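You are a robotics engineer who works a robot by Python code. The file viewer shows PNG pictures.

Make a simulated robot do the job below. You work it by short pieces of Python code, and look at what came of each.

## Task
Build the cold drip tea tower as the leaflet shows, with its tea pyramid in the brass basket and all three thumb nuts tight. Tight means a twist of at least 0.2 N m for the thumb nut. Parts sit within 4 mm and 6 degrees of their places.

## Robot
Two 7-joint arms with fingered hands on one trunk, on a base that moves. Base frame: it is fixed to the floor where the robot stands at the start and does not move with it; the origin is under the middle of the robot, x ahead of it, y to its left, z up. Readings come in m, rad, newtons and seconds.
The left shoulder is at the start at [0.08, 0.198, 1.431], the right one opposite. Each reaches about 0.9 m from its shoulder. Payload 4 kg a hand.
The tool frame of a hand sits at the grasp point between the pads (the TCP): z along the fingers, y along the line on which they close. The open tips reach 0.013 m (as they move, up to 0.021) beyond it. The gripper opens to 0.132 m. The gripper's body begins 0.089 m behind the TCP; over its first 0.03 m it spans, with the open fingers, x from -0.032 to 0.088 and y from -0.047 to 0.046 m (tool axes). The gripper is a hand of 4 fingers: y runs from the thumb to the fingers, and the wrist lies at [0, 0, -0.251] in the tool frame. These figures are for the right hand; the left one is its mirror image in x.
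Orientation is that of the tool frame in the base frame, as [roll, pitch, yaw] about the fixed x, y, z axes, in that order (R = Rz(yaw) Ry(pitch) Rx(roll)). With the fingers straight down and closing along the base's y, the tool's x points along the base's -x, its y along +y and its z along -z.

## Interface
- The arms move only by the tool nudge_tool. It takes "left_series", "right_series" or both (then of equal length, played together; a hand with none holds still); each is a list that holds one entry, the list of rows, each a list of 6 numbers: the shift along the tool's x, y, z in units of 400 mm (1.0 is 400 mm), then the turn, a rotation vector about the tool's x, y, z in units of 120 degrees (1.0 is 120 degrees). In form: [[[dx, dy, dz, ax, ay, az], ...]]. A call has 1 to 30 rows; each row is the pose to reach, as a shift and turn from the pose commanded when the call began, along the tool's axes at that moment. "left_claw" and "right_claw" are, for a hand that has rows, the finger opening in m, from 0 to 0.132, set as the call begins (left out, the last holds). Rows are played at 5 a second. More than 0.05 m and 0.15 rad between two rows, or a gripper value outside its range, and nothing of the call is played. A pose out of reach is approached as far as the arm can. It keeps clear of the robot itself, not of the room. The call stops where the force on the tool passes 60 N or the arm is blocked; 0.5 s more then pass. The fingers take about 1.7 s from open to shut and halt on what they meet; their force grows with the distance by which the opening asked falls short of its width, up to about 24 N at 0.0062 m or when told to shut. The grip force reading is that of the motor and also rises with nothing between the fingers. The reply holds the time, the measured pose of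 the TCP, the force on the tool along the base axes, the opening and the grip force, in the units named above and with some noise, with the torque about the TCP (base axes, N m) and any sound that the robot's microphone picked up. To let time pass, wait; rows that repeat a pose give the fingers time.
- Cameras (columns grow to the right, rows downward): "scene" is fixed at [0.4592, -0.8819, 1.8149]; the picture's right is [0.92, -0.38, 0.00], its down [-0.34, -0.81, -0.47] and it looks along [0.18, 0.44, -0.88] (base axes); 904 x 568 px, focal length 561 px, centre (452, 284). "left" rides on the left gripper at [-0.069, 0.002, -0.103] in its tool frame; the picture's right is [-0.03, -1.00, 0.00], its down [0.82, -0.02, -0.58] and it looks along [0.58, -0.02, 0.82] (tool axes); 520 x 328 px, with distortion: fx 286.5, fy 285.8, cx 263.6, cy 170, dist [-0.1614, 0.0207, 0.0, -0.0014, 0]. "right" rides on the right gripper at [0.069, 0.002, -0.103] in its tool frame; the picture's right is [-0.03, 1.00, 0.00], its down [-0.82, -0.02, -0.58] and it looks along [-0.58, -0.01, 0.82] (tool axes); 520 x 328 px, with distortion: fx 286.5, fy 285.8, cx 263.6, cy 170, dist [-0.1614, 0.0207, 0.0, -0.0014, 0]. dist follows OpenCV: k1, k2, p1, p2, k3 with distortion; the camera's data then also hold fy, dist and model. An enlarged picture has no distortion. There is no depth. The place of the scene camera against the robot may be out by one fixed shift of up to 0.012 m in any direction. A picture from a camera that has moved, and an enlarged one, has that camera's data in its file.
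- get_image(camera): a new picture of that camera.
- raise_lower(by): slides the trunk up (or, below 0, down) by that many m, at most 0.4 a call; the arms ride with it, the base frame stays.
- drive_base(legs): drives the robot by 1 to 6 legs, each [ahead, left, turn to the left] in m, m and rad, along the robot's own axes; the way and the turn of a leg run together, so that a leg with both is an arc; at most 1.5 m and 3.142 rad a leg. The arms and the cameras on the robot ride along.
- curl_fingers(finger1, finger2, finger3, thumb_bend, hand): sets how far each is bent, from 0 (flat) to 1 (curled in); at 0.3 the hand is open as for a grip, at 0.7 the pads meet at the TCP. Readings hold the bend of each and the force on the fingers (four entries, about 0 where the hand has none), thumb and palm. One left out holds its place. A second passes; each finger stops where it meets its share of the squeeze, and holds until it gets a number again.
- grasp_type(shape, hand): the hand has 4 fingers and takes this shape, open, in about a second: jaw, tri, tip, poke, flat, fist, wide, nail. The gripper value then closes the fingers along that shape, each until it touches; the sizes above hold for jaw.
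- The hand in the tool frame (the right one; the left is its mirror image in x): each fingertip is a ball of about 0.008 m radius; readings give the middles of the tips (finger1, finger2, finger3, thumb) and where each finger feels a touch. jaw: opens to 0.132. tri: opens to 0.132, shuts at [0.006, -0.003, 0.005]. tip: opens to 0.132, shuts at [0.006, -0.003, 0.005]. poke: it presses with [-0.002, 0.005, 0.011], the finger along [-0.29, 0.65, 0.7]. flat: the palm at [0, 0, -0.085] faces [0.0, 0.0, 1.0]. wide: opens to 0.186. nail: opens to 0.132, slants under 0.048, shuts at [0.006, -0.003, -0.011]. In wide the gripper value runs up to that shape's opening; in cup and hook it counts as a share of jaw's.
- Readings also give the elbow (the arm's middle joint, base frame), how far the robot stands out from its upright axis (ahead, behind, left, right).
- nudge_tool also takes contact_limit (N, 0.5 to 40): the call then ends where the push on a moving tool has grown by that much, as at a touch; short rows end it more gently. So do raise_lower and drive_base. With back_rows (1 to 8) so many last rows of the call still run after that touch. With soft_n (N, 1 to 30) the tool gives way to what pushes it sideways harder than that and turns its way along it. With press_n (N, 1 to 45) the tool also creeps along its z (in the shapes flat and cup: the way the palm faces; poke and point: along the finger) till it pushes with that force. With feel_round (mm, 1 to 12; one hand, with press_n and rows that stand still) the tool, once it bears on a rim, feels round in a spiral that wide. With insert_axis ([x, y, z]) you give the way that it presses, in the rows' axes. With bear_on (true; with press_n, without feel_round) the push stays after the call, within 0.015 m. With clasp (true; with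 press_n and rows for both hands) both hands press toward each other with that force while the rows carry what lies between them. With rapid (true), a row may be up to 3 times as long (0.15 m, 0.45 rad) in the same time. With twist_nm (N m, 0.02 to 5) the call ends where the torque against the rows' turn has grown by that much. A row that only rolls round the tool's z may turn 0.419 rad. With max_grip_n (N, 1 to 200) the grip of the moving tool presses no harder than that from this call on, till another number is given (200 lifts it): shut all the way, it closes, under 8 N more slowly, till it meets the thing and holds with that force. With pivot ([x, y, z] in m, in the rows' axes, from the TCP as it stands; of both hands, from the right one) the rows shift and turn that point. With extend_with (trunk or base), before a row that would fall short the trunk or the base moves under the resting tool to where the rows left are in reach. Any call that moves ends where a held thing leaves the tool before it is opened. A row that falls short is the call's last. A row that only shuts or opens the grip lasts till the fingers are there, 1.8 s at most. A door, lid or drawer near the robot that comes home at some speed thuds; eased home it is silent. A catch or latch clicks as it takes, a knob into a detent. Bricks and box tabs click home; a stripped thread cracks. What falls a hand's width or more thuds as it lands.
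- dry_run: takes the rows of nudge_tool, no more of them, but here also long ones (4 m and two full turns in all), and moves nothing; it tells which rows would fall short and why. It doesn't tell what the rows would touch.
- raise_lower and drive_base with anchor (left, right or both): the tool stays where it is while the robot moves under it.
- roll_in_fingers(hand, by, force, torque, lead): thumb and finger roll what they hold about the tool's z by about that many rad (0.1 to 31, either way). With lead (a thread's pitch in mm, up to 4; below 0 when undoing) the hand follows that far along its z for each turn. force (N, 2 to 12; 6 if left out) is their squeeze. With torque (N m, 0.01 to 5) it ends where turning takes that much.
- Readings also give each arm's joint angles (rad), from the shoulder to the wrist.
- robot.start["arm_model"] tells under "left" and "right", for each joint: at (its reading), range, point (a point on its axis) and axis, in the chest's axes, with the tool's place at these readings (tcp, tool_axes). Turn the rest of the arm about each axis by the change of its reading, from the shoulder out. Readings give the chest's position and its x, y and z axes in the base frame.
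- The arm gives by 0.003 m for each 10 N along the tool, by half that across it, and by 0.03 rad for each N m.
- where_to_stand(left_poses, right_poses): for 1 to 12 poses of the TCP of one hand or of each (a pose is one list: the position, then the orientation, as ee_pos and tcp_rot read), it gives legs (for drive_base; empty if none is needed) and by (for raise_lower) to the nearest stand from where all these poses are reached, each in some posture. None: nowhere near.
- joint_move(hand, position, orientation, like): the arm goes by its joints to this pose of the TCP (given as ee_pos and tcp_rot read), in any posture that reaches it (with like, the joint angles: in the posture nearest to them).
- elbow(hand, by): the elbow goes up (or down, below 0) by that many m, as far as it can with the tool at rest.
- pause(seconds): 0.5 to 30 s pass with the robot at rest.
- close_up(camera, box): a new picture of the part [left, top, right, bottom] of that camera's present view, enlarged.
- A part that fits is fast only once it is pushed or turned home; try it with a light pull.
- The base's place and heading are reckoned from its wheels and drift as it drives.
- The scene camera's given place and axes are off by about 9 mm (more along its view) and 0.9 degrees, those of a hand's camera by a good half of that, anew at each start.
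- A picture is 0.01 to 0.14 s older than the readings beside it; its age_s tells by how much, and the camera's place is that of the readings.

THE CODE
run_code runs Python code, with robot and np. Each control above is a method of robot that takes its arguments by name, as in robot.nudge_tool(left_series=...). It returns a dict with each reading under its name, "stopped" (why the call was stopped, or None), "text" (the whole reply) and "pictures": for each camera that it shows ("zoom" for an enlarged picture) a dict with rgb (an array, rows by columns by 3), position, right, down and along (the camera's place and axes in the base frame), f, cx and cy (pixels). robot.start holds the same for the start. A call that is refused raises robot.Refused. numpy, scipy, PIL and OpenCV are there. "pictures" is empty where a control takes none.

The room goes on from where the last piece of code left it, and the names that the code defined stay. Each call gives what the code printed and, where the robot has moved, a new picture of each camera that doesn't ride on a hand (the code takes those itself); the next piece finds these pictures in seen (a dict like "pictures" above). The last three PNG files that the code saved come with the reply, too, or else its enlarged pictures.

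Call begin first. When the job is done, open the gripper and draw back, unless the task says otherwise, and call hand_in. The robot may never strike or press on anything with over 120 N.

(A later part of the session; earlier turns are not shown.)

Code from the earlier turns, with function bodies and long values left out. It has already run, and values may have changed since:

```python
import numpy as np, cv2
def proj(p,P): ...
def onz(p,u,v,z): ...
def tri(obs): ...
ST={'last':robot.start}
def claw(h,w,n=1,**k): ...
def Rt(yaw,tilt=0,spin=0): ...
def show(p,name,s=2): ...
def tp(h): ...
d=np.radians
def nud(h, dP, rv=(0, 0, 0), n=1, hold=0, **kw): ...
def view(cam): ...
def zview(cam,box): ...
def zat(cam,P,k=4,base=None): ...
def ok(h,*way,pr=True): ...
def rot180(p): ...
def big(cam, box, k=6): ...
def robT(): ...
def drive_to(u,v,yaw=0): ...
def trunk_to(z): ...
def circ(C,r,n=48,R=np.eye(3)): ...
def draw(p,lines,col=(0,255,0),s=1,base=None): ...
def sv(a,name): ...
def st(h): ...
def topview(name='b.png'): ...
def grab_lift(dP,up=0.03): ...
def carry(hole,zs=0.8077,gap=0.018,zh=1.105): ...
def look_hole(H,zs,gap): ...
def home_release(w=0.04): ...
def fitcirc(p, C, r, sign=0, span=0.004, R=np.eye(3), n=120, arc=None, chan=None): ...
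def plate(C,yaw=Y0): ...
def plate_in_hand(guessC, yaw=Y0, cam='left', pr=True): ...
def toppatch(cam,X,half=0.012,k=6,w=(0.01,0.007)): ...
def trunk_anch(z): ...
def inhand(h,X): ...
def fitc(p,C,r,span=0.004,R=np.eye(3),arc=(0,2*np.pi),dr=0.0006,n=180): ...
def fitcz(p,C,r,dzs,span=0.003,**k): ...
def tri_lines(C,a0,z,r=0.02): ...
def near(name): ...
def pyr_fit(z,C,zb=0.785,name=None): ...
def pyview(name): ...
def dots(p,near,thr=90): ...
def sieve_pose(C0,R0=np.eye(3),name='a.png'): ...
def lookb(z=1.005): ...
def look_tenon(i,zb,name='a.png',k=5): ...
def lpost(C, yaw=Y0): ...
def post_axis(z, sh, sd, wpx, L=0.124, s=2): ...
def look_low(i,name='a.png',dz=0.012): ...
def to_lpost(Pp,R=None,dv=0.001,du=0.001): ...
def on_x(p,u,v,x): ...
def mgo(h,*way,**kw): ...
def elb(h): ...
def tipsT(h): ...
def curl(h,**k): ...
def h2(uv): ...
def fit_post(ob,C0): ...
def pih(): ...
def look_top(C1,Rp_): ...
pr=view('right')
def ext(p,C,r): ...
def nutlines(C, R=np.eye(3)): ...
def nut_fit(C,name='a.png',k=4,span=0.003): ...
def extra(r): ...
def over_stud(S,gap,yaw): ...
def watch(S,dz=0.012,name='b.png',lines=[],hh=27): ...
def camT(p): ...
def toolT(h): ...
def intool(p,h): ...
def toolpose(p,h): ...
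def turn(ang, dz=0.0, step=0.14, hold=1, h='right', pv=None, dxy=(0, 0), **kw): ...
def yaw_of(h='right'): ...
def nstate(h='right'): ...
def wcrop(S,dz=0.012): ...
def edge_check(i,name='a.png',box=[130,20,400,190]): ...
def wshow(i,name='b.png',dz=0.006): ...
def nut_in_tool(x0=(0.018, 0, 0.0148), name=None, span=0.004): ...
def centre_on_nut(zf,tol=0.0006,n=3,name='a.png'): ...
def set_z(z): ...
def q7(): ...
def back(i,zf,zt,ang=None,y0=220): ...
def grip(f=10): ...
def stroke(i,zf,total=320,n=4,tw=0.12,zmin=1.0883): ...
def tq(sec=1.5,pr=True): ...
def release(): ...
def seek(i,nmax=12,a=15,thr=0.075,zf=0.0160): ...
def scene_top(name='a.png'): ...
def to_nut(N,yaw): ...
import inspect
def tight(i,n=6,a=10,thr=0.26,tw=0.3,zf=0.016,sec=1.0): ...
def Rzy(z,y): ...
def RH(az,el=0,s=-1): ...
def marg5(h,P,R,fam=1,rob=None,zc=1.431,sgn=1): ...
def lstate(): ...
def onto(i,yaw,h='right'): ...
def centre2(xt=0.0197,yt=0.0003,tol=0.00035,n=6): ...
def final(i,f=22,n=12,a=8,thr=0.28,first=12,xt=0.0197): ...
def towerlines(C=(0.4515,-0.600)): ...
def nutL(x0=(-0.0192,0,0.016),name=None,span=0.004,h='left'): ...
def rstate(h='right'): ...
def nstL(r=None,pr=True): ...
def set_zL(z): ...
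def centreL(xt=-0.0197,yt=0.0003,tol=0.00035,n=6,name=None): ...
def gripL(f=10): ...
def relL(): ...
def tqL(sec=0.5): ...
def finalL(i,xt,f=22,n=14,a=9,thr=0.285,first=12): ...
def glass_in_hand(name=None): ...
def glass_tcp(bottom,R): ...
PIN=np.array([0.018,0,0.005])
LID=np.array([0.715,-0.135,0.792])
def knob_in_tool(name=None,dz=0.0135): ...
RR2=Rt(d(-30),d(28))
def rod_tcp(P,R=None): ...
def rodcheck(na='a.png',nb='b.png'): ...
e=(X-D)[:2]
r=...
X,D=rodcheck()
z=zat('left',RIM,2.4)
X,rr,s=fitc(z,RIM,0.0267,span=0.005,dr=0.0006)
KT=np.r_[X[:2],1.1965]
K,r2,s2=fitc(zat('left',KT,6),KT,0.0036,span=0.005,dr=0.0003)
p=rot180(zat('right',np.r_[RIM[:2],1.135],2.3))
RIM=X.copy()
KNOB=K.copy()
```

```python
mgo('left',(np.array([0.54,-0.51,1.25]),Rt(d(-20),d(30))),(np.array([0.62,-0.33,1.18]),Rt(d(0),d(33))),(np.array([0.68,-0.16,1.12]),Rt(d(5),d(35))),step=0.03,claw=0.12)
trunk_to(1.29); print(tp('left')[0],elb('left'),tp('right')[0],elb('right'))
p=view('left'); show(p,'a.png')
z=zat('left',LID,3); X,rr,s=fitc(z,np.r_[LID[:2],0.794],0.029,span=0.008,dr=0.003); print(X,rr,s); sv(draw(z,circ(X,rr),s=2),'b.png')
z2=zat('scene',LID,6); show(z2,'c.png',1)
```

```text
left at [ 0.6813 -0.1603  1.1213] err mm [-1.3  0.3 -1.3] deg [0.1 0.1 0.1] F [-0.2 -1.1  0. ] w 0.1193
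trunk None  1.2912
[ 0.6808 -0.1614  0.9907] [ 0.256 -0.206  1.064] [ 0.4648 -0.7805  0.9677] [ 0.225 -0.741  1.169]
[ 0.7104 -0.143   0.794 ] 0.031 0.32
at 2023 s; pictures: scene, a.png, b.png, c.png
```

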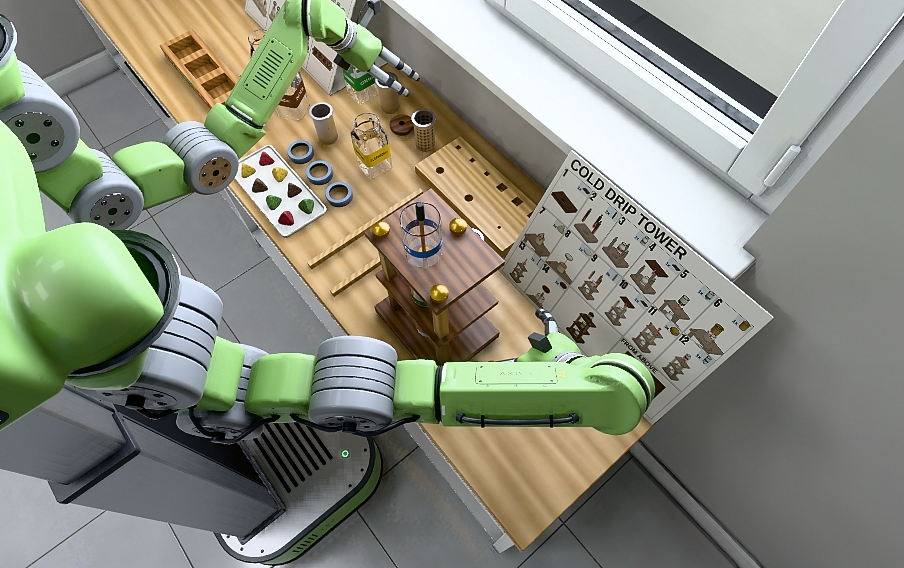

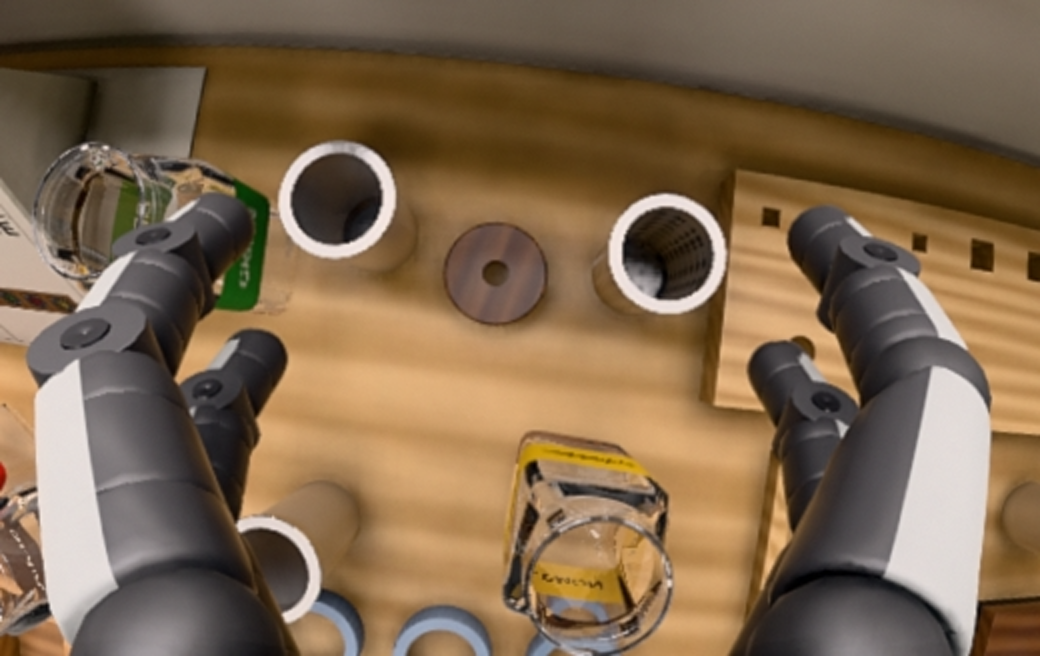

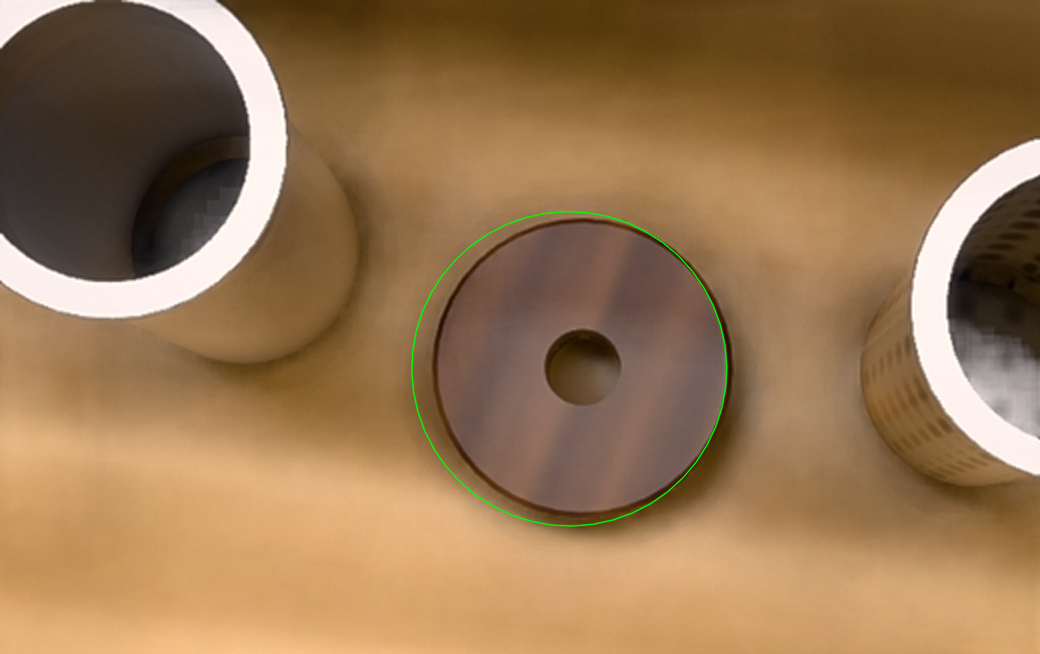

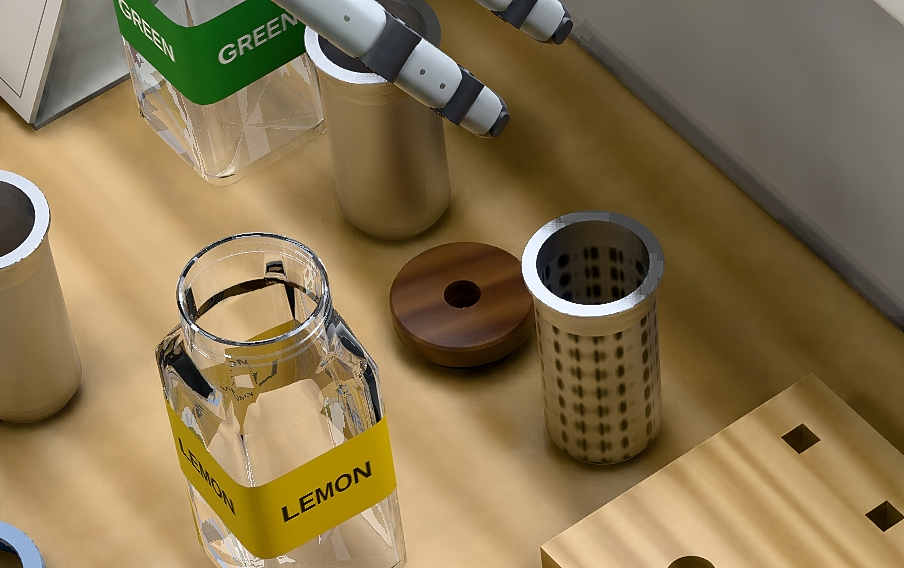

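```python
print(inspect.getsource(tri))
print('lid hole',tri([(z,(583/2,367/2)),(z2,(462,294))]) if True else None)
for nm,uvl,uvs in (('basket',(667,253),(593,264)),('cup',(338,200),(372,38)),('lemon',(598,580),(254,289))):
    try: print(nm,tri([(p,(uvl[0]/2,uvl[1]/2)),(z2,uvs)]))
    except Exception as ex: print(ex)
pr=rot180(zat('right',LID,6)); show(pr,'a.png')
```

```text
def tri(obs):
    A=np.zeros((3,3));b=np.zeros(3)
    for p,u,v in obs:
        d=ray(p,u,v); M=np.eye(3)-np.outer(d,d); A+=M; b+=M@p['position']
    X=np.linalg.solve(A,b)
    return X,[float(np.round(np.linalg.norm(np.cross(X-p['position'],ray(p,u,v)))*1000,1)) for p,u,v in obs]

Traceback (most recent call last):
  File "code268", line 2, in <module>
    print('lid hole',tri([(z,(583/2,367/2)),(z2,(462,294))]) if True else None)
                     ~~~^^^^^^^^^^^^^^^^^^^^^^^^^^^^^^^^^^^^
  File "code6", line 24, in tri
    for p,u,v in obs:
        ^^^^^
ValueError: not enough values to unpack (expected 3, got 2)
at 2023 s; pictures: none, as the robot has not moved
```

```python
print('lid hole',tri([(z,583/2,367/2),(z2,462,294)]))
for nm,uvl,uvs in (('basket',(667,253),(593,264)),('cup',(338,200),(372,38)),('lemon',(598,580),(254,289))):
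    print(nm,tri([(p,uvl[0]/2,uvl[1]/2),(z2,*uvs)]))
L0=onz(z,583/2,367/2,0.794); X,rr,s=fitc(z,L0,0.0292,span=0.002,dr=0.001); print(X,rr,s); print(fitc(z,L0,0.0075,span=0.002,dr=0.001))
pr=rot180(zat('right',X,6)); sv(draw(pr,circ(X,rr)+circ(X-[0,0,0.014],0.026),s=2),'a.png')
print(marg5('left',X,Rt(d(90),0),zc=1.2),marg5('left',X,Rt(d(-90),0),zc=1.2))
for rob in [robT(),(0.01,-0.34,0),(0.02,-0.34,-0.0)]:
    print(rob,[[marg5('left',X,Rt(d(y),0),rob=rob,zc=zc)[0] for zc in (1.26,1.23,1.2,1.17)] for y in (-100,-90,80,90)])
```

```text
lid hole (array([ 0.7103, -0.1461,  0.7994]), [0.1, 0.1])
basket (array([ 0.7203, -0.2237,  0.8701]), [0.1, 0.1])
cup (array([ 0.7273, -0.0762,  0.8714]), [0.1, 0.1])
lemon (array([ 0.592 , -0.1991,  0.9237]), [0.9, 0.9])
[ 0.7109 -0.1456  0.794 ] 0.028533333333333334 0.63
(array([ 0.7109, -0.1456,  0.794 ]), np.float64(0.0075), 0.57)
(0.31, array([ 0.12,  1.18, -0.06,  0.41,  2.55,  1.85, -0.7 ])) (0.31, array([ 0.12,  1.18, -0.07,  0.41,  2.55,  1.85,  2.44]))
[ 0.0095 -0.4179 -0.0011] [[-9, -9, 0.31, 0.38], [-9, -9, 0.31, 0.38], [-9, -9, 0.31, 0.38], [-9, -9, 0.31, 0.38]]
(0.01, -0.34, 0) [[-9, -9, 0.34, 0.42], [-9, -9, 0.34, 0.42], [-9, -9, 0.34, 0.42], [-9, -9, 0.34, 0.42]]
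(0.02, -0.34, -0.0) [[-9, 0.31, 0.38, 0.46], [-9, 0.31, 0.38, 0.46], [-9, 0.31, 0.38, 0.46], [-9, 0.31, 0.38, 0.46]]
at 2023 s; pictures: a.png
```

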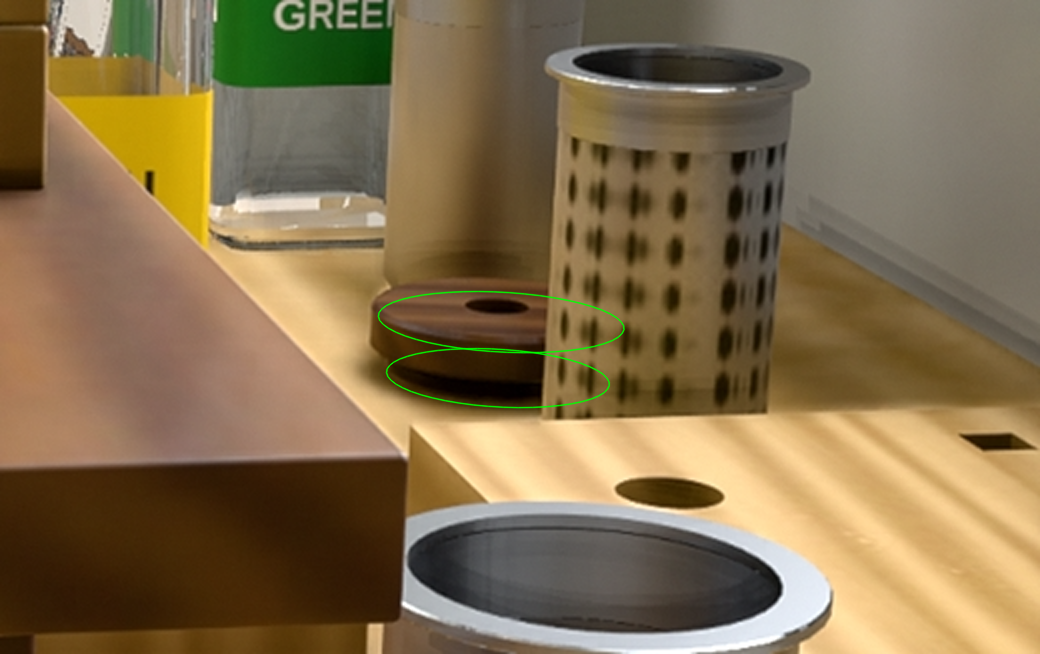

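```python
LID=np.array([0.7105,-0.146,0.798])
print('lemon corners',onz(p,521/2,435/2,0.78),onz(p,622/2,445/2,0.78),onz(p,668/2,497/2,0.88))
RL=Rt(d(87),0)
mgo('left',(np.array([0.675,-0.15,1.03]),Rt(d(45),d(15))),(np.array([0.675,-0.146,1.05]),RL),step=0.03,claw=0.062)
trunk_to(1.20); print(tp('left')[0],elb('left'),tp('right')[0],elb('right'))
mgo('left',(np.r_[LID[:2],0.945],RL),(np.r_[LID[:2],0.905],RL),step=0.012,contact_limit=3); print(elb('left'),ST['last']['left_joint angles'])
p=view('left'); sv(draw(p,circ(LID,0.029),s=2),'a.png')
show(rot180(view('right')),'b.png')
```

```text
lemon corners [ 0.6184 -0.1707  0.78  ] [ 0.6186 -0.2317  0.78  ] [ 0.6143 -0.2338  0.88  ]
left at [ 0.6761 -0.1479  1.0501] err mm [-1.1  1.9 -0.1] deg [ 0.  0. -0.] F [ 0.1 -0.3 -0.6] w 0.0615
trunk None  1.2031
[ 0.675  -0.1479  0.9548] [ 0.38  -0.187  1.118] [ 0.4651 -0.7795  0.8723] [ 0.223 -0.733  1.076]
left at [ 0.7105 -0.1466  0.9059] err mm [-0.   0.6 -0.9] deg [ 0.1  0.  -0.2] F [-0.3  0.2 -0.5] w 0.0615
[ 0.401 -0.183  1.114] [0.127, 1.066, 0.243, 0.529, 2.288, 2.323, -1.03]
at 2033 s; pictures: scene, a.png, b.png
```

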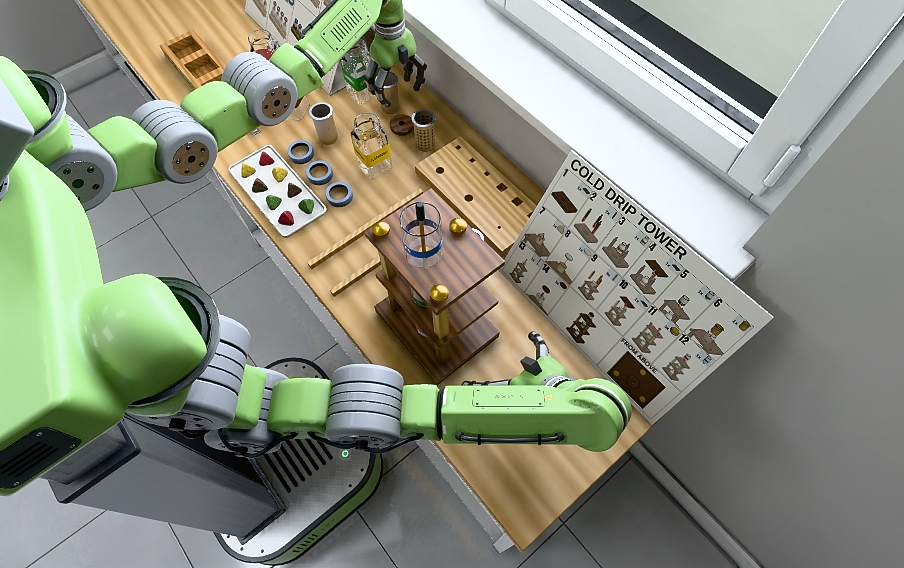

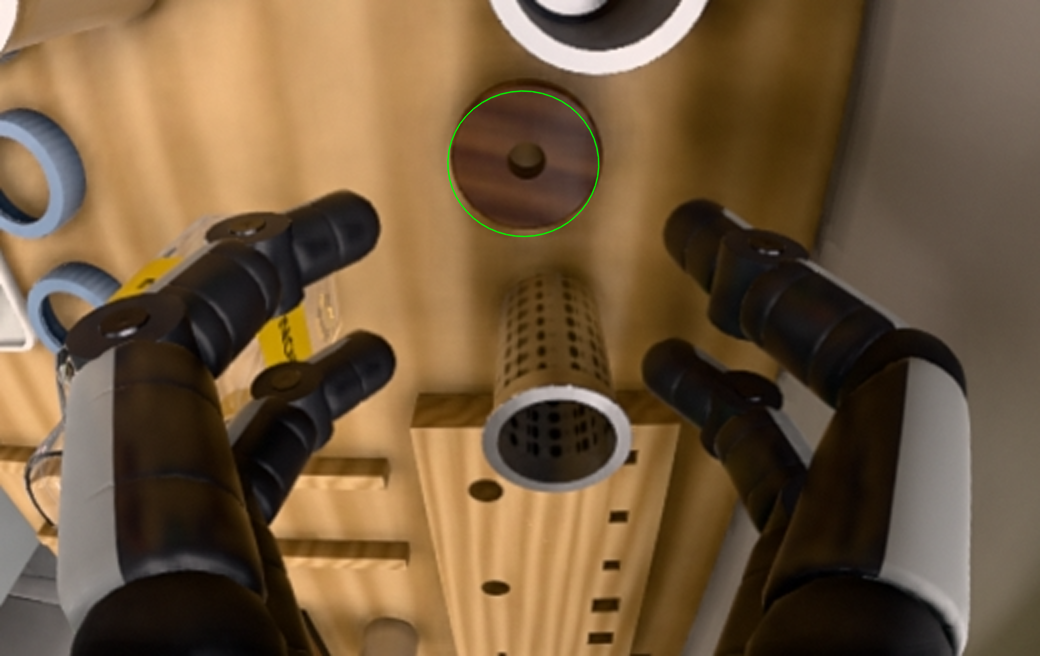

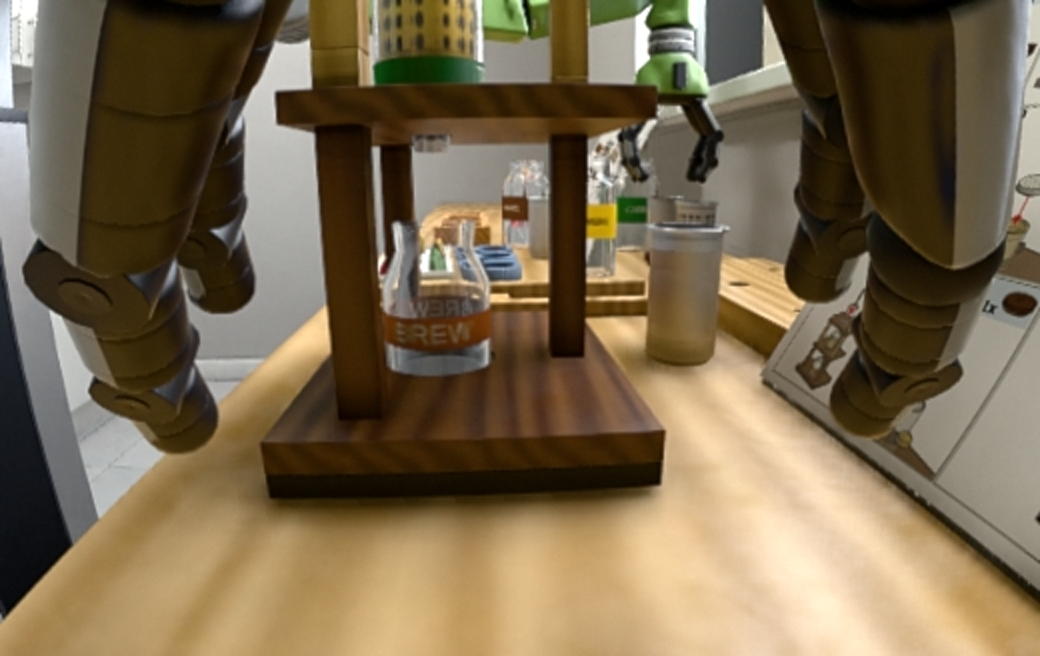

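```python
zl=zat('left',LID,3); X,rr,s=fitc(zl,LID,0.0074,span=0.004,dr=0.0006); print(X,rr,s); LID2=X.copy()
mgo('left',(np.r_[LID2[:2],0.845],RL),step=0.008,contact_limit=2.5); print(elb('left'))
zl=zat('left',LID,2.2); X,rr,s=fitc(zl,LID,0.0074,span=0.004,dr=0.0006); print(X,rr,s); LID2=X.copy(); sv(draw(zl,circ(X,rr)+circ(X,0.0285),s=2),'a.png')
q=zview('right',[110,220,250,328]); sill=[(np.array([0.794,-0.146,1.0]),np.array([0.794,-0.146,1.025])),(np.array([0.794,-0.146,1.025]),np.array([0.83,-0.146,1.025]))]
q=rot180(q); sv(draw(q,sill,s=2),'b.png')
show(big('scene',[330,0,480,150],5),'c.png',1)
```

```text
[ 0.7121 -0.1435  0.798 ] 0.0074 0.68
left at [ 0.7108 -0.1426  0.8444] err mm [ 1.3 -0.9  0.6] deg [ 0.1 -0.1  0.3] F [ 0.1 -0.7  0.1] w 0.0615
[ 0.403 -0.183  1.095]
[ 0.7113 -0.1452  0.798 ] 0.0074 0.65
at 2037 s; pictures: scene, a.png, b.png, c.png
```

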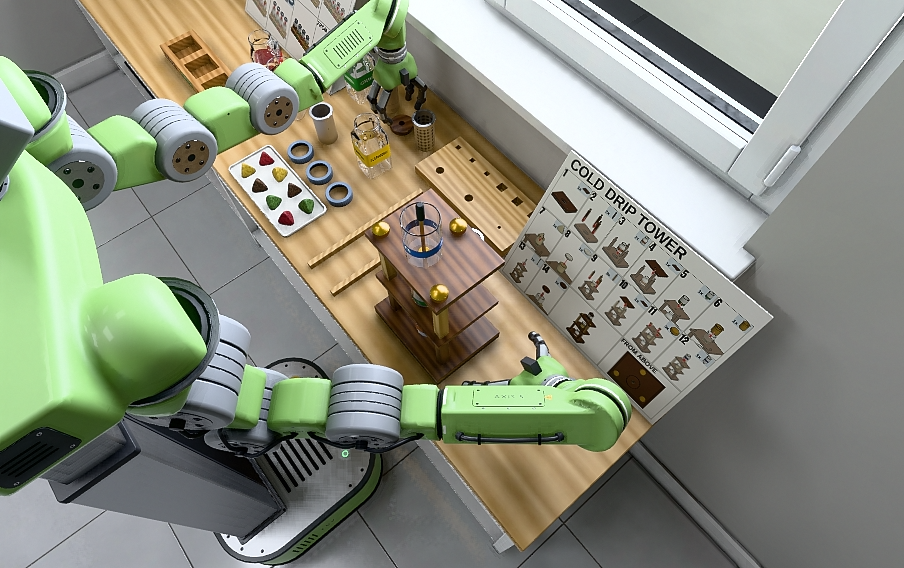

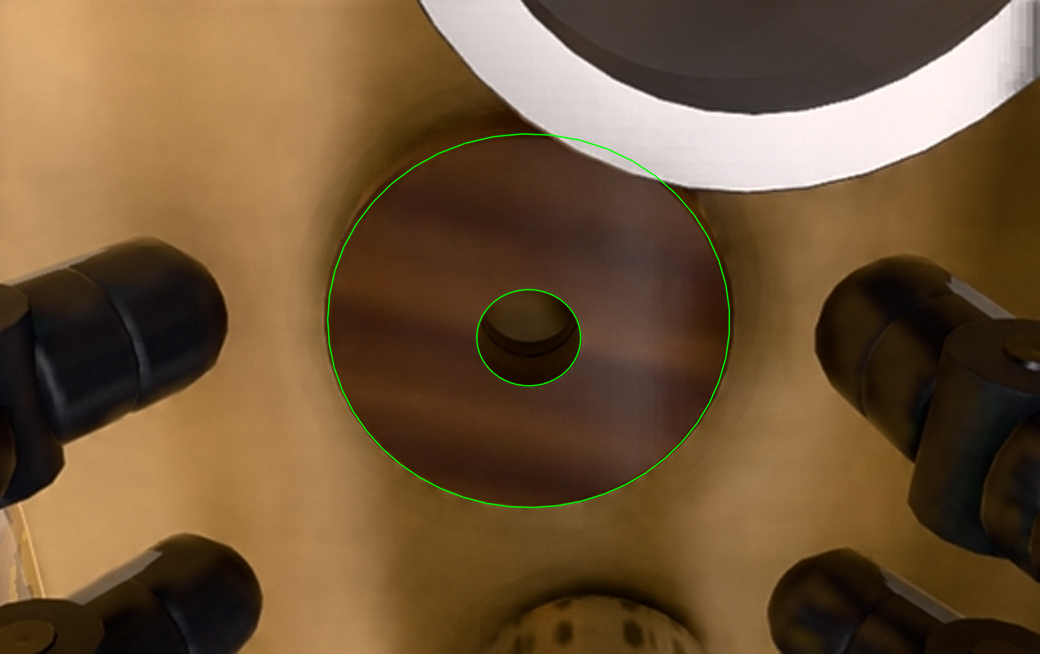

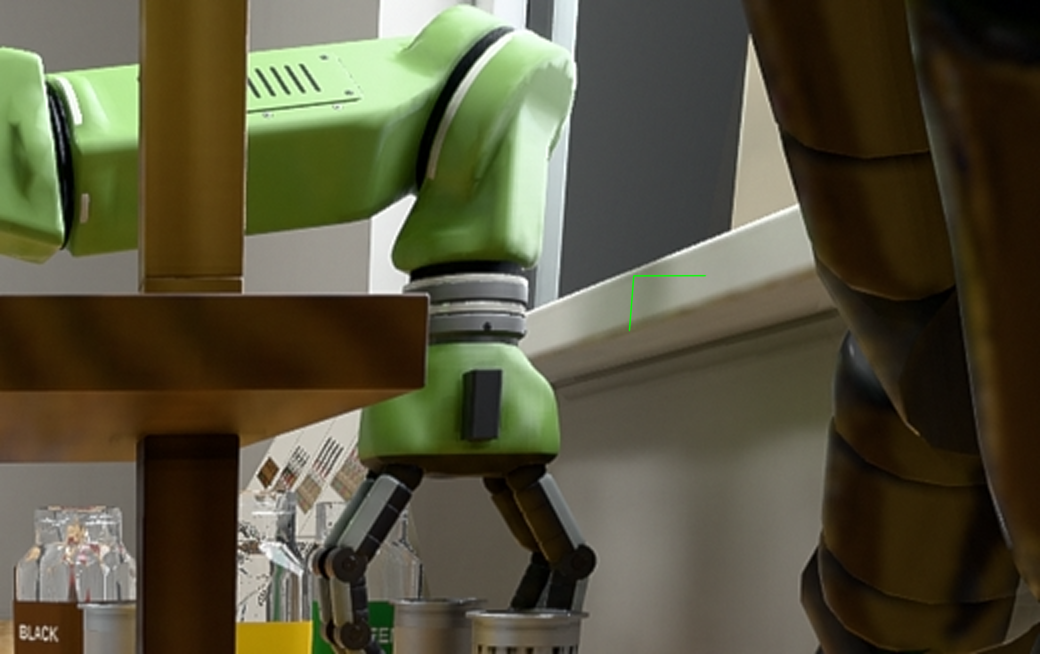

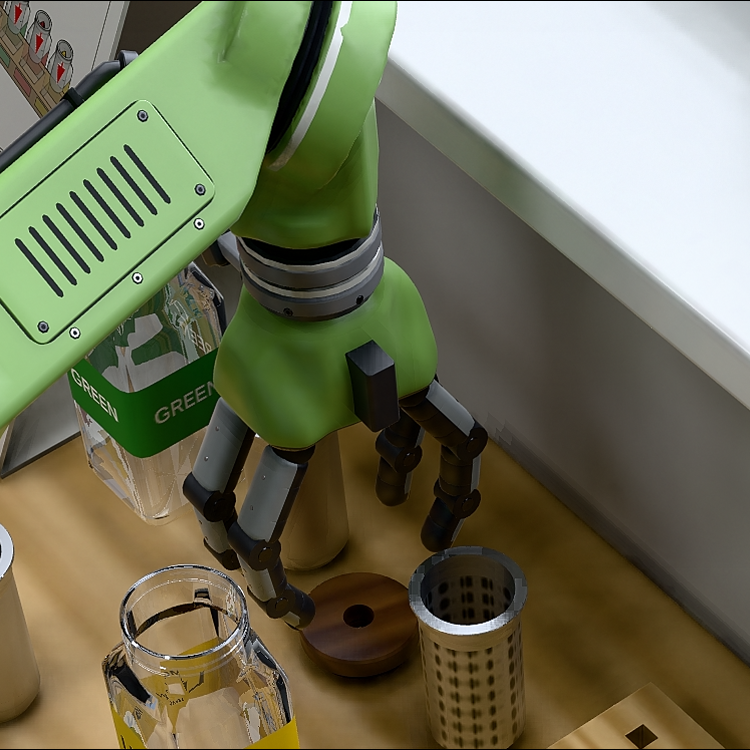

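```python
mgo('left',(np.r_[LID2[:2],0.812],RL),(np.r_[LID2[:2],0.7990],RL),step=0.005,contact_limit=2.5); st('left')
def lid_in_tool(name=None,zt=0.001):
    C=np.array([0,0,zt]); b=intool(view('left'),'left'); u,v=proj(b,C); w,hh=520/2.2,328/2.2
    z=intool(zview('left',[u-w/2,v-hh/2,u+w/2,v+hh/2]),'left'); Rn=np.diag([1,-1,-1.])
    X,rr,s=fitc(z,C,0.0074,span=0.005,dr=0.0004,R=Rn)
    X2,r2,s2=fitc(z,X,0.0285,span=0.001,dr=0.001,R=Rn,arc=(d(-70),d(70)))
    if name: sv(draw(z,circ(X,rr)+circ(X,0.0285),s=2),name)
    print('lid in tool',(X*1000).round(1),round(rr*1000,2),s); return X
X=lid_in_tool('a.png')
pr=rot180(zat('right',LID+[0,0,0.02],6)); show(pr,'b.png'); show(zat('scene',LID+[0,0,0.02],6),'c.png',1)
```

```text
left at [ 0.7114 -0.1452  0.7988] err mm [-0.1  0.   0.2] deg [ 0.1  0.2 -0.1] F [-0.7 -0.4  0.7] w 0.0615
left P [ 0.7114 -0.1452  0.7988] F [-0.7 -0.4  0.7] T [-0.03 -0.02 -0.01] w 0.0615 gf 0.2 ff [0.0, 0.0, 0.0, 0.1, 0.1, 0.1] bend [0.51, 0.51, 0.51, 0.51] tips [[-0.018, 0.0393, 0.0043], [0.0178, 0.0395, 0.005], [0.0187, -0.0392, 0.0051], [-0.019, -0.0387, 0.0056]]  []
lid in tool [-0.1  0.7  1. ] 7.4 0.67
at 2041 s; pictures: scene, a.png, b.png, c.png
```

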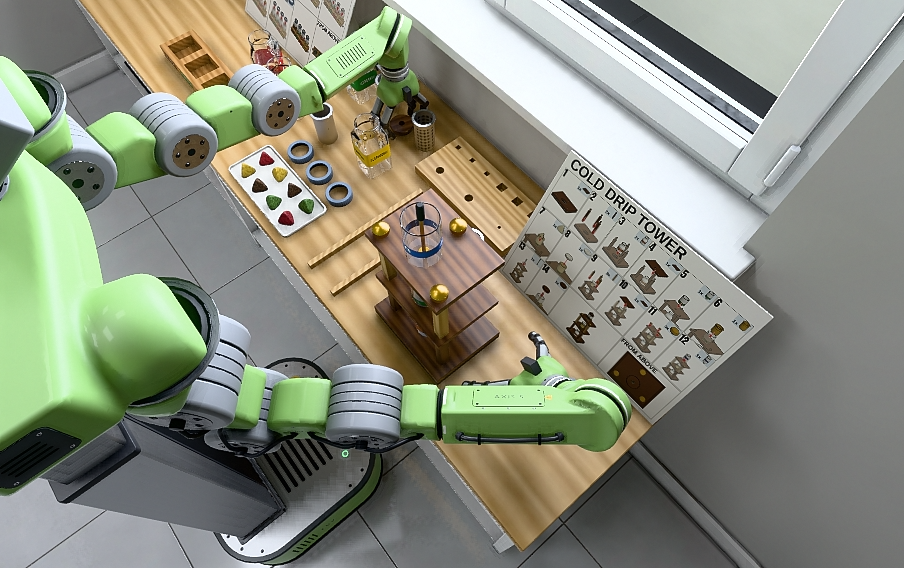

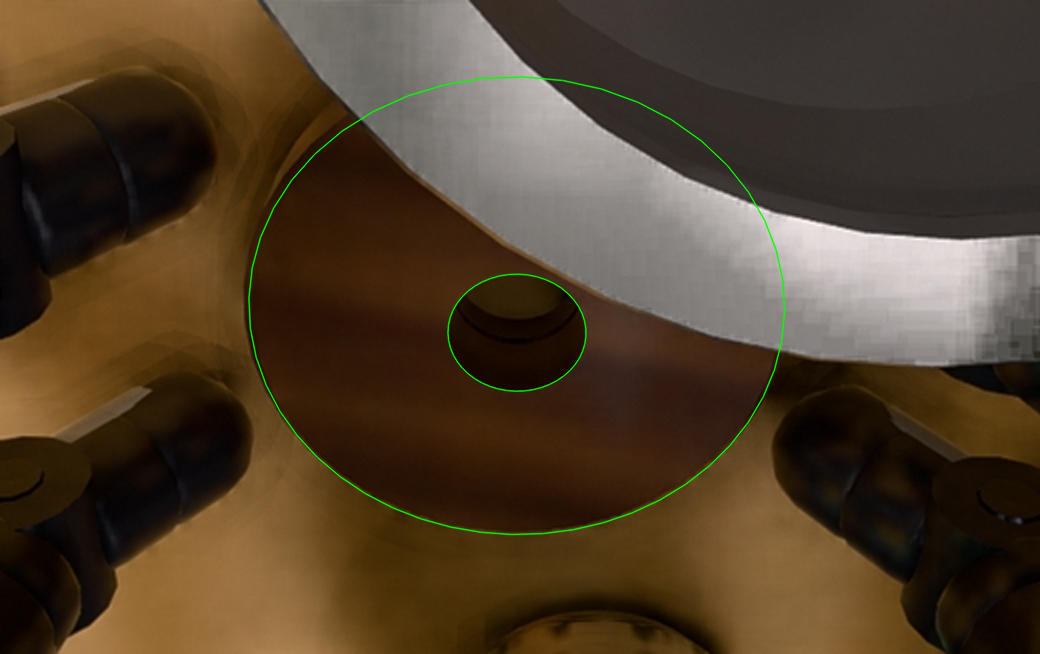

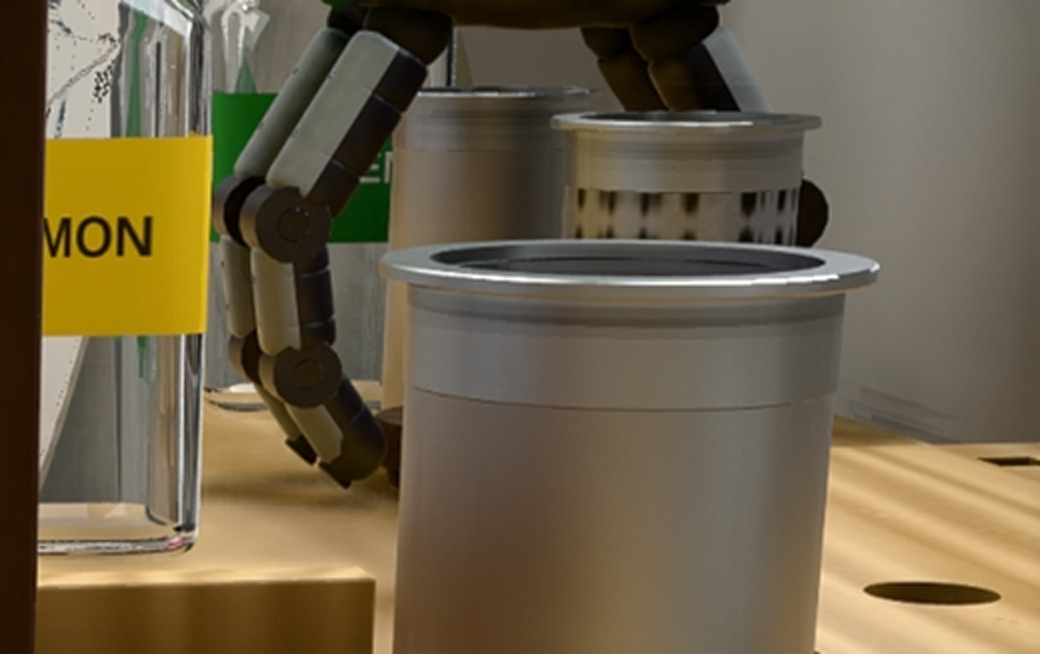

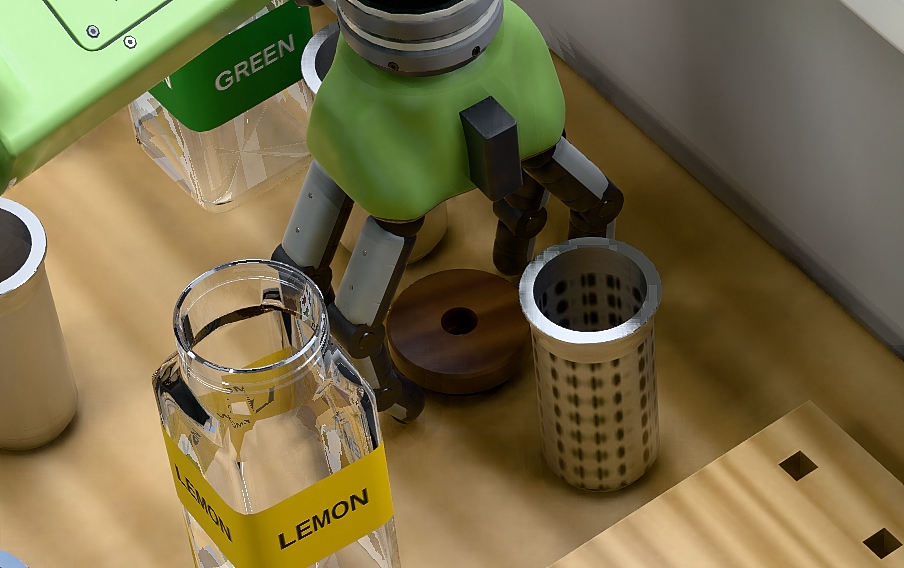

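```python
nud('left',tp('left')[1]@[0,0.0005,0],hold=1)
claw('left',0.052,2,max_grip_n=9); claw('left',0.0,7,max_grip_n=9); st('left')
X0=lid_in_tool('c.png')
nud('left',[0,0,0.018],n=6,hold=1,contact_limit=5); st('left')
X=lid_in_tool('a.png')
pr=rot180(zat('right',LID+[0,0,0.02],6)); show(pr,'b.png')
```

```text
left P [ 0.7109 -0.1436  0.7987] F [ 0.8 -0.1 -0.7] T [0.   0.   0.03] w 0.0399 gf 9.1 ff [8.6, 5.8, 9.4, 0.0, 5.0, 0.0] bend [0.58, 0.6, 0.57, 0.58] tips [[-0.0179, 0.0279, 0.0051], [0.0173, 0.025, 0.0048], [0.0173, -0.0292, 0.0048], [-0.0188, -0.0247, 0.0041]]  [('left_touch', [[-0.016, 0.0229, 0.0052], [0.0168, 0.0229, 0.0038], [0.016, -0.0241, 0.0051], [-0.0179, -0.0231, 0.0037]])]
lid in tool [0.7 0.4 1. ] 7.4 0.65
left P [ 0.7096 -0.1454  0.8161] F [-0.1 -0.3 -0.5] T [-0.04  0.   -0.02] w 0.0398 gf 9.0 ff [8.7, 5.5, 9.6, 0.0, 5.1, 0.0] bend [0.58, 0.6, 0.57, 0.58] tips [[-0.0179, 0.0279, 0.0051], [0.0173, 0.025, 0.0048], [0.0173, -0.0292, 0.0048], [-0.0188, -0.0247, 0.0041]]  [('left_touch', [[-0.0158, 0.0228, 0.0055], [0.0171, 0.0229, 0.0041], [0.0161, -0.024, 0.0048], [-0.017, -0.0233, 0.0045]])]
lid in tool [0.6 0.4 1. ] 7.4 0.75
at 2046 s; pictures: scene, c.png, a.png, b.png
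```

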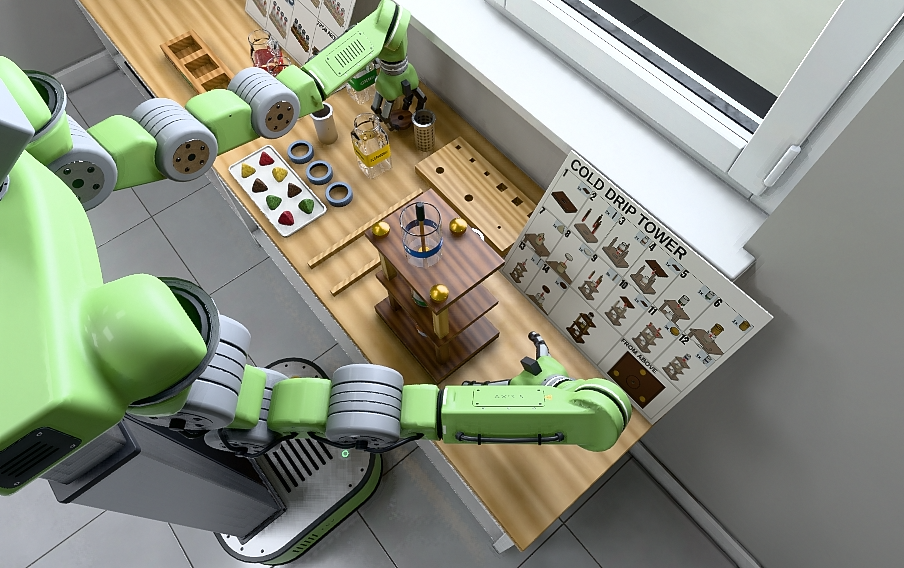

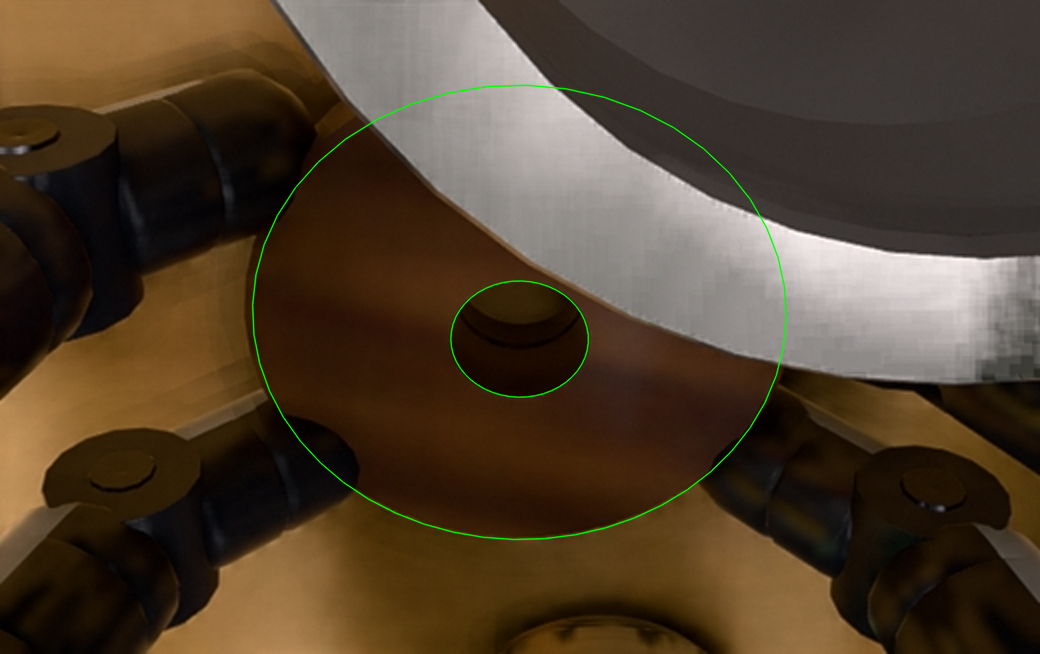

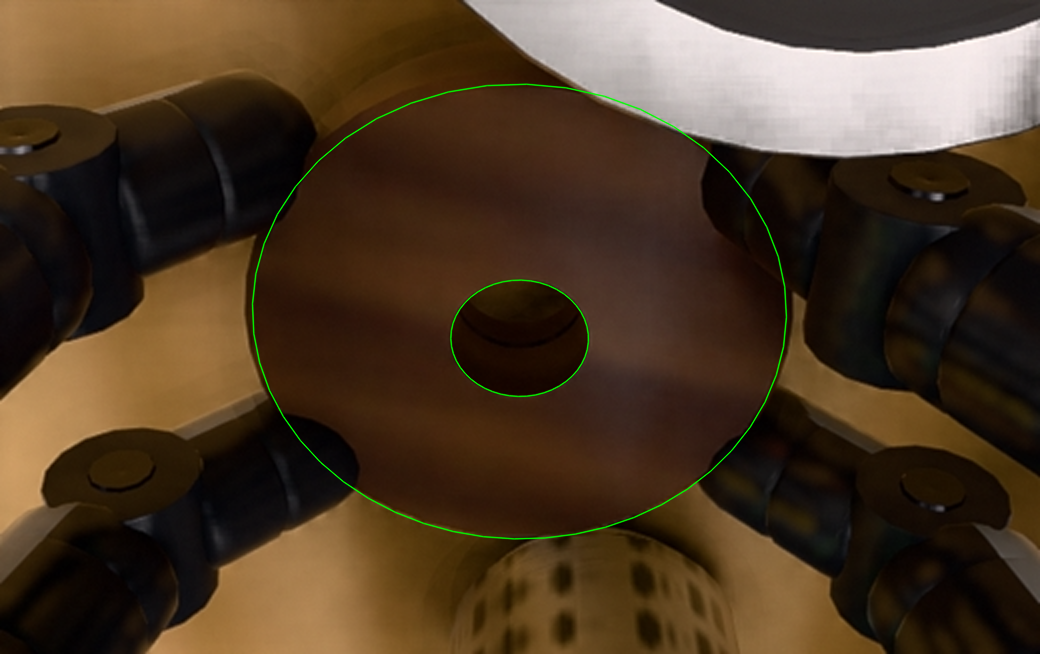

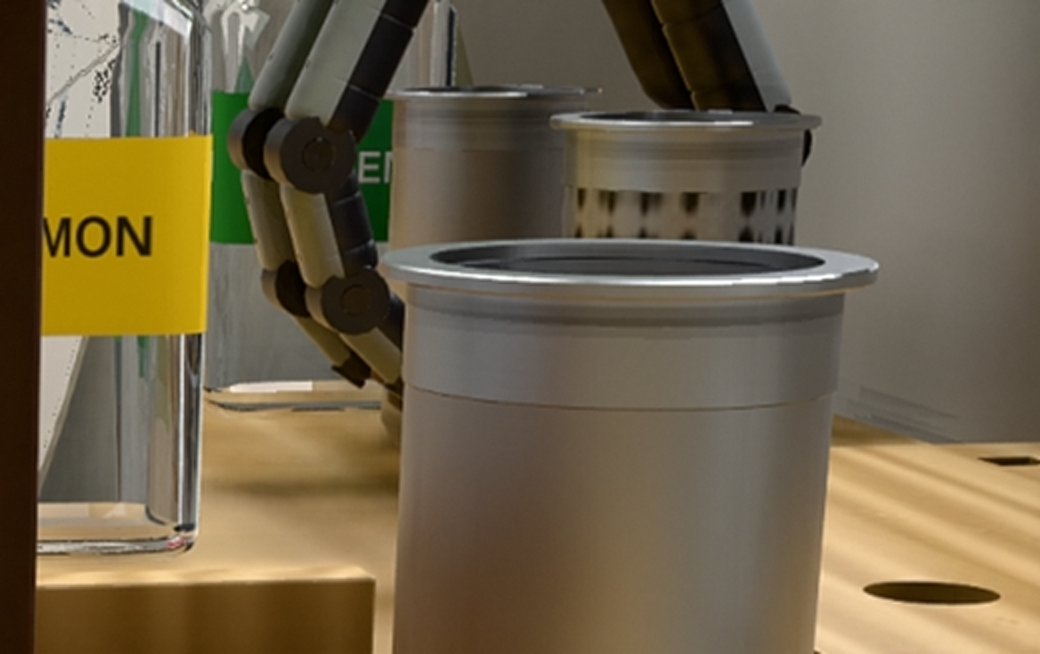

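```python
mgo('left',(np.r_[LID2[:2],0.93],RL),step=0.01,contact_limit=4); X=lid_in_tool('a.png'); st('left')
mgo('left',(np.array([0.67,-0.17,0.975]),RL),step=0.012)
for rob in [robT(),(-0.03,-0.418,0),(-0.06,-0.418,0)]:
    print(rob,[(y,[marg5('left',np.r_[P],Rt(d(y),0),rob=rob,zc=1.428)[0] for P in ([0.60,-0.35,1.21],[0.53,-0.51,1.226],[0.435,-0.602,1.226],[0.435,-0.602,1.172])]) for y in (87,20)])
```

```text
left at [ 0.7117 -0.1453  0.9304] err mm [-0.4  0.1 -0.4] deg [-0.2 -0.1 -0.1] F [ 1.  -0.1  0.3] w 0.0392
lid in tool [-0.   0.7  1. ] 7.4 0.73
left P [ 0.7117 -0.1453  0.9304] F [ 1.  -0.1  0.3] T [-0.   -0.01 -0.02] w 0.0392 gf 8.7 ff [9.7, 5.2, 10.0, 0.0, 4.7, 0.1] bend [0.58, 0.6, 0.58, 0.59] tips [[-0.0179, 0.0279, 0.0051], [0.0181, 0.0249, 0.0048], [0.0173, -0.0292, 0.0048], [-0.0174, -0.0252, 0.0042]]  [('left_touch', [[-0.0163, 0.0241, 0.0041], [0.0165, 0.023, 0.0054], [0.0161, -0.0239, 0.005], [-0.017, -0.0232, 0.0044]])]
left at [ 0.671  -0.1708  0.9743] err mm [-1.   0.8  0.7] deg [0.3 0.1 0.5] F [0.1 0.9 0. ] w 0.0392
[ 0.0095 -0.4179 -0.0011] [(87, [0.12, 0.09, 0.05, 0.2]), (20, [0.12, 0.09, 0.05, 0.2])]
(-0.03, -0.418, 0) [(87, [0.17, 0.12, 0.12, 0.26]), (20, [0.17, 0.12, 0.12, 0.26])]
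(-0.06, -0.418, 0) [(87, [0.26, 0.2, 0.12, 0.26]), (20, [0.26, 0.2, 0.12, 0.26])]
at 2053 s; pictures: scene, a.png
```

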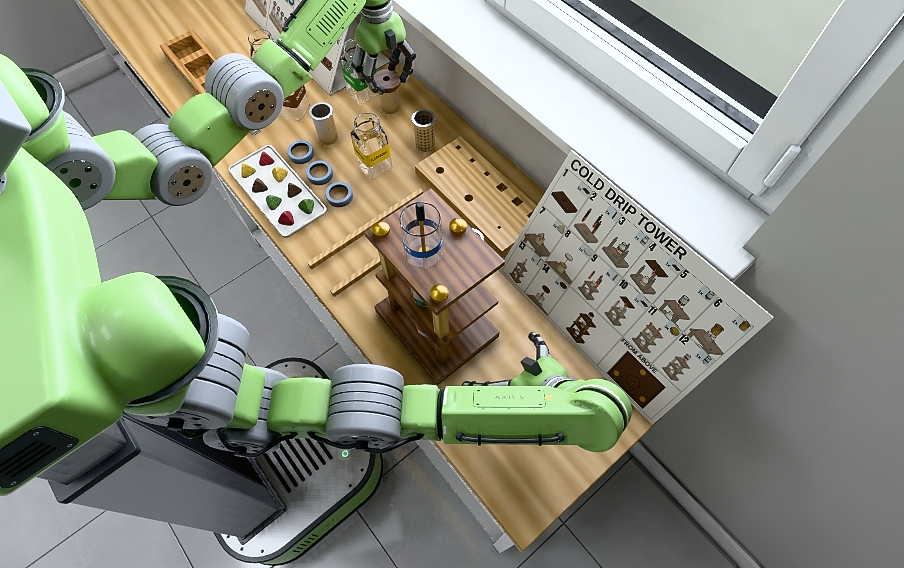

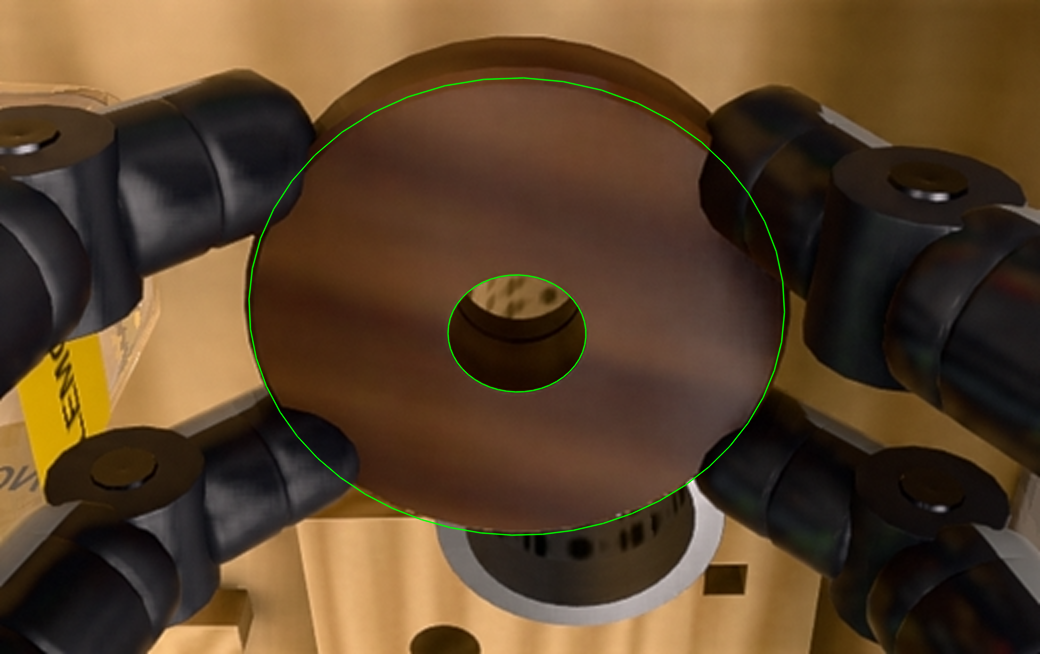

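```python
mgo('left',(np.array([0.66,-0.24,0.985]),Rt(d(50),0)),step=0.015)
trunk_to(1.43); drive_to(-0.03,-0.418,0); print(tp('left')[0],tp('right')[0])
RL0=Rt(0,0)
way=[(np.array([0.58,-0.38,1.222]),Rt(d(20),0)),(np.array([0.52,-0.52,1.226]),RL0),(np.array([0.46,-0.602,1.226]),RL0)]
print([marg5('left',*w,zc=1.428)[0] for w in way],ok('left',*way))
mgo('left',*way[:2],step=0.012); X=lid_in_tool('a.png'); st('left')
show(rot180(view('right')),'b.png'); p=view('left'); sv(draw(p,circ(RIM,0.029)+circ(KNOB,0.004),s=2),'c.png')
```

```text
left at [ 0.6606 -0.239   0.984 ] err mm [-0.6 -1.   1. ] deg [ 0.1  0.2 -0.2] F [ 0.1 -0.6  0.3] w 0.0397
trunk None  1.426
drive None  [-0.0299 -0.4234 -0.0001]
[ 0.6181 -0.2395  1.2048] [ 0.4211 -0.7797  1.0918]
[0.12, 0.12, 0.12] True
left at [ 0.5216 -0.5218  1.228 ] err mm [-1.6  1.8 -2. ] deg [ 0.1 -0.1  0.1] F [ 0.7  0.1 -0.3] w 0.0397
lid in tool [-0.   0.1  1. ] 7.4 0.65
left P [ 0.5216 -0.5218  1.228 ] F [ 0.7  0.1 -0.3] T [-0.01  0.01  0.01] w 0.0397 gf 9.0 ff [10.1, 4.8, 10.1, 0.1, 4.3, 0.0] bend [0.58, 0.6, 0.57, 0.59] tips [[-0.0179, 0.0279, 0.0051], [0.0186, 0.0243, 0.004], [0.0173, -0.0292, 0.0048], [-0.0191, -0.0248, 0.0042]]  [('left_touch', [[-0.0163, 0.0227, 0.004], [0.0175, 0.0217, 0.0041], [0.0153, -0.0239, 0.0042], [-0.0171, -0.0227, 0.0042]])]
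at 2067 s; pictures: scene, a.png, b.png, c.png
```

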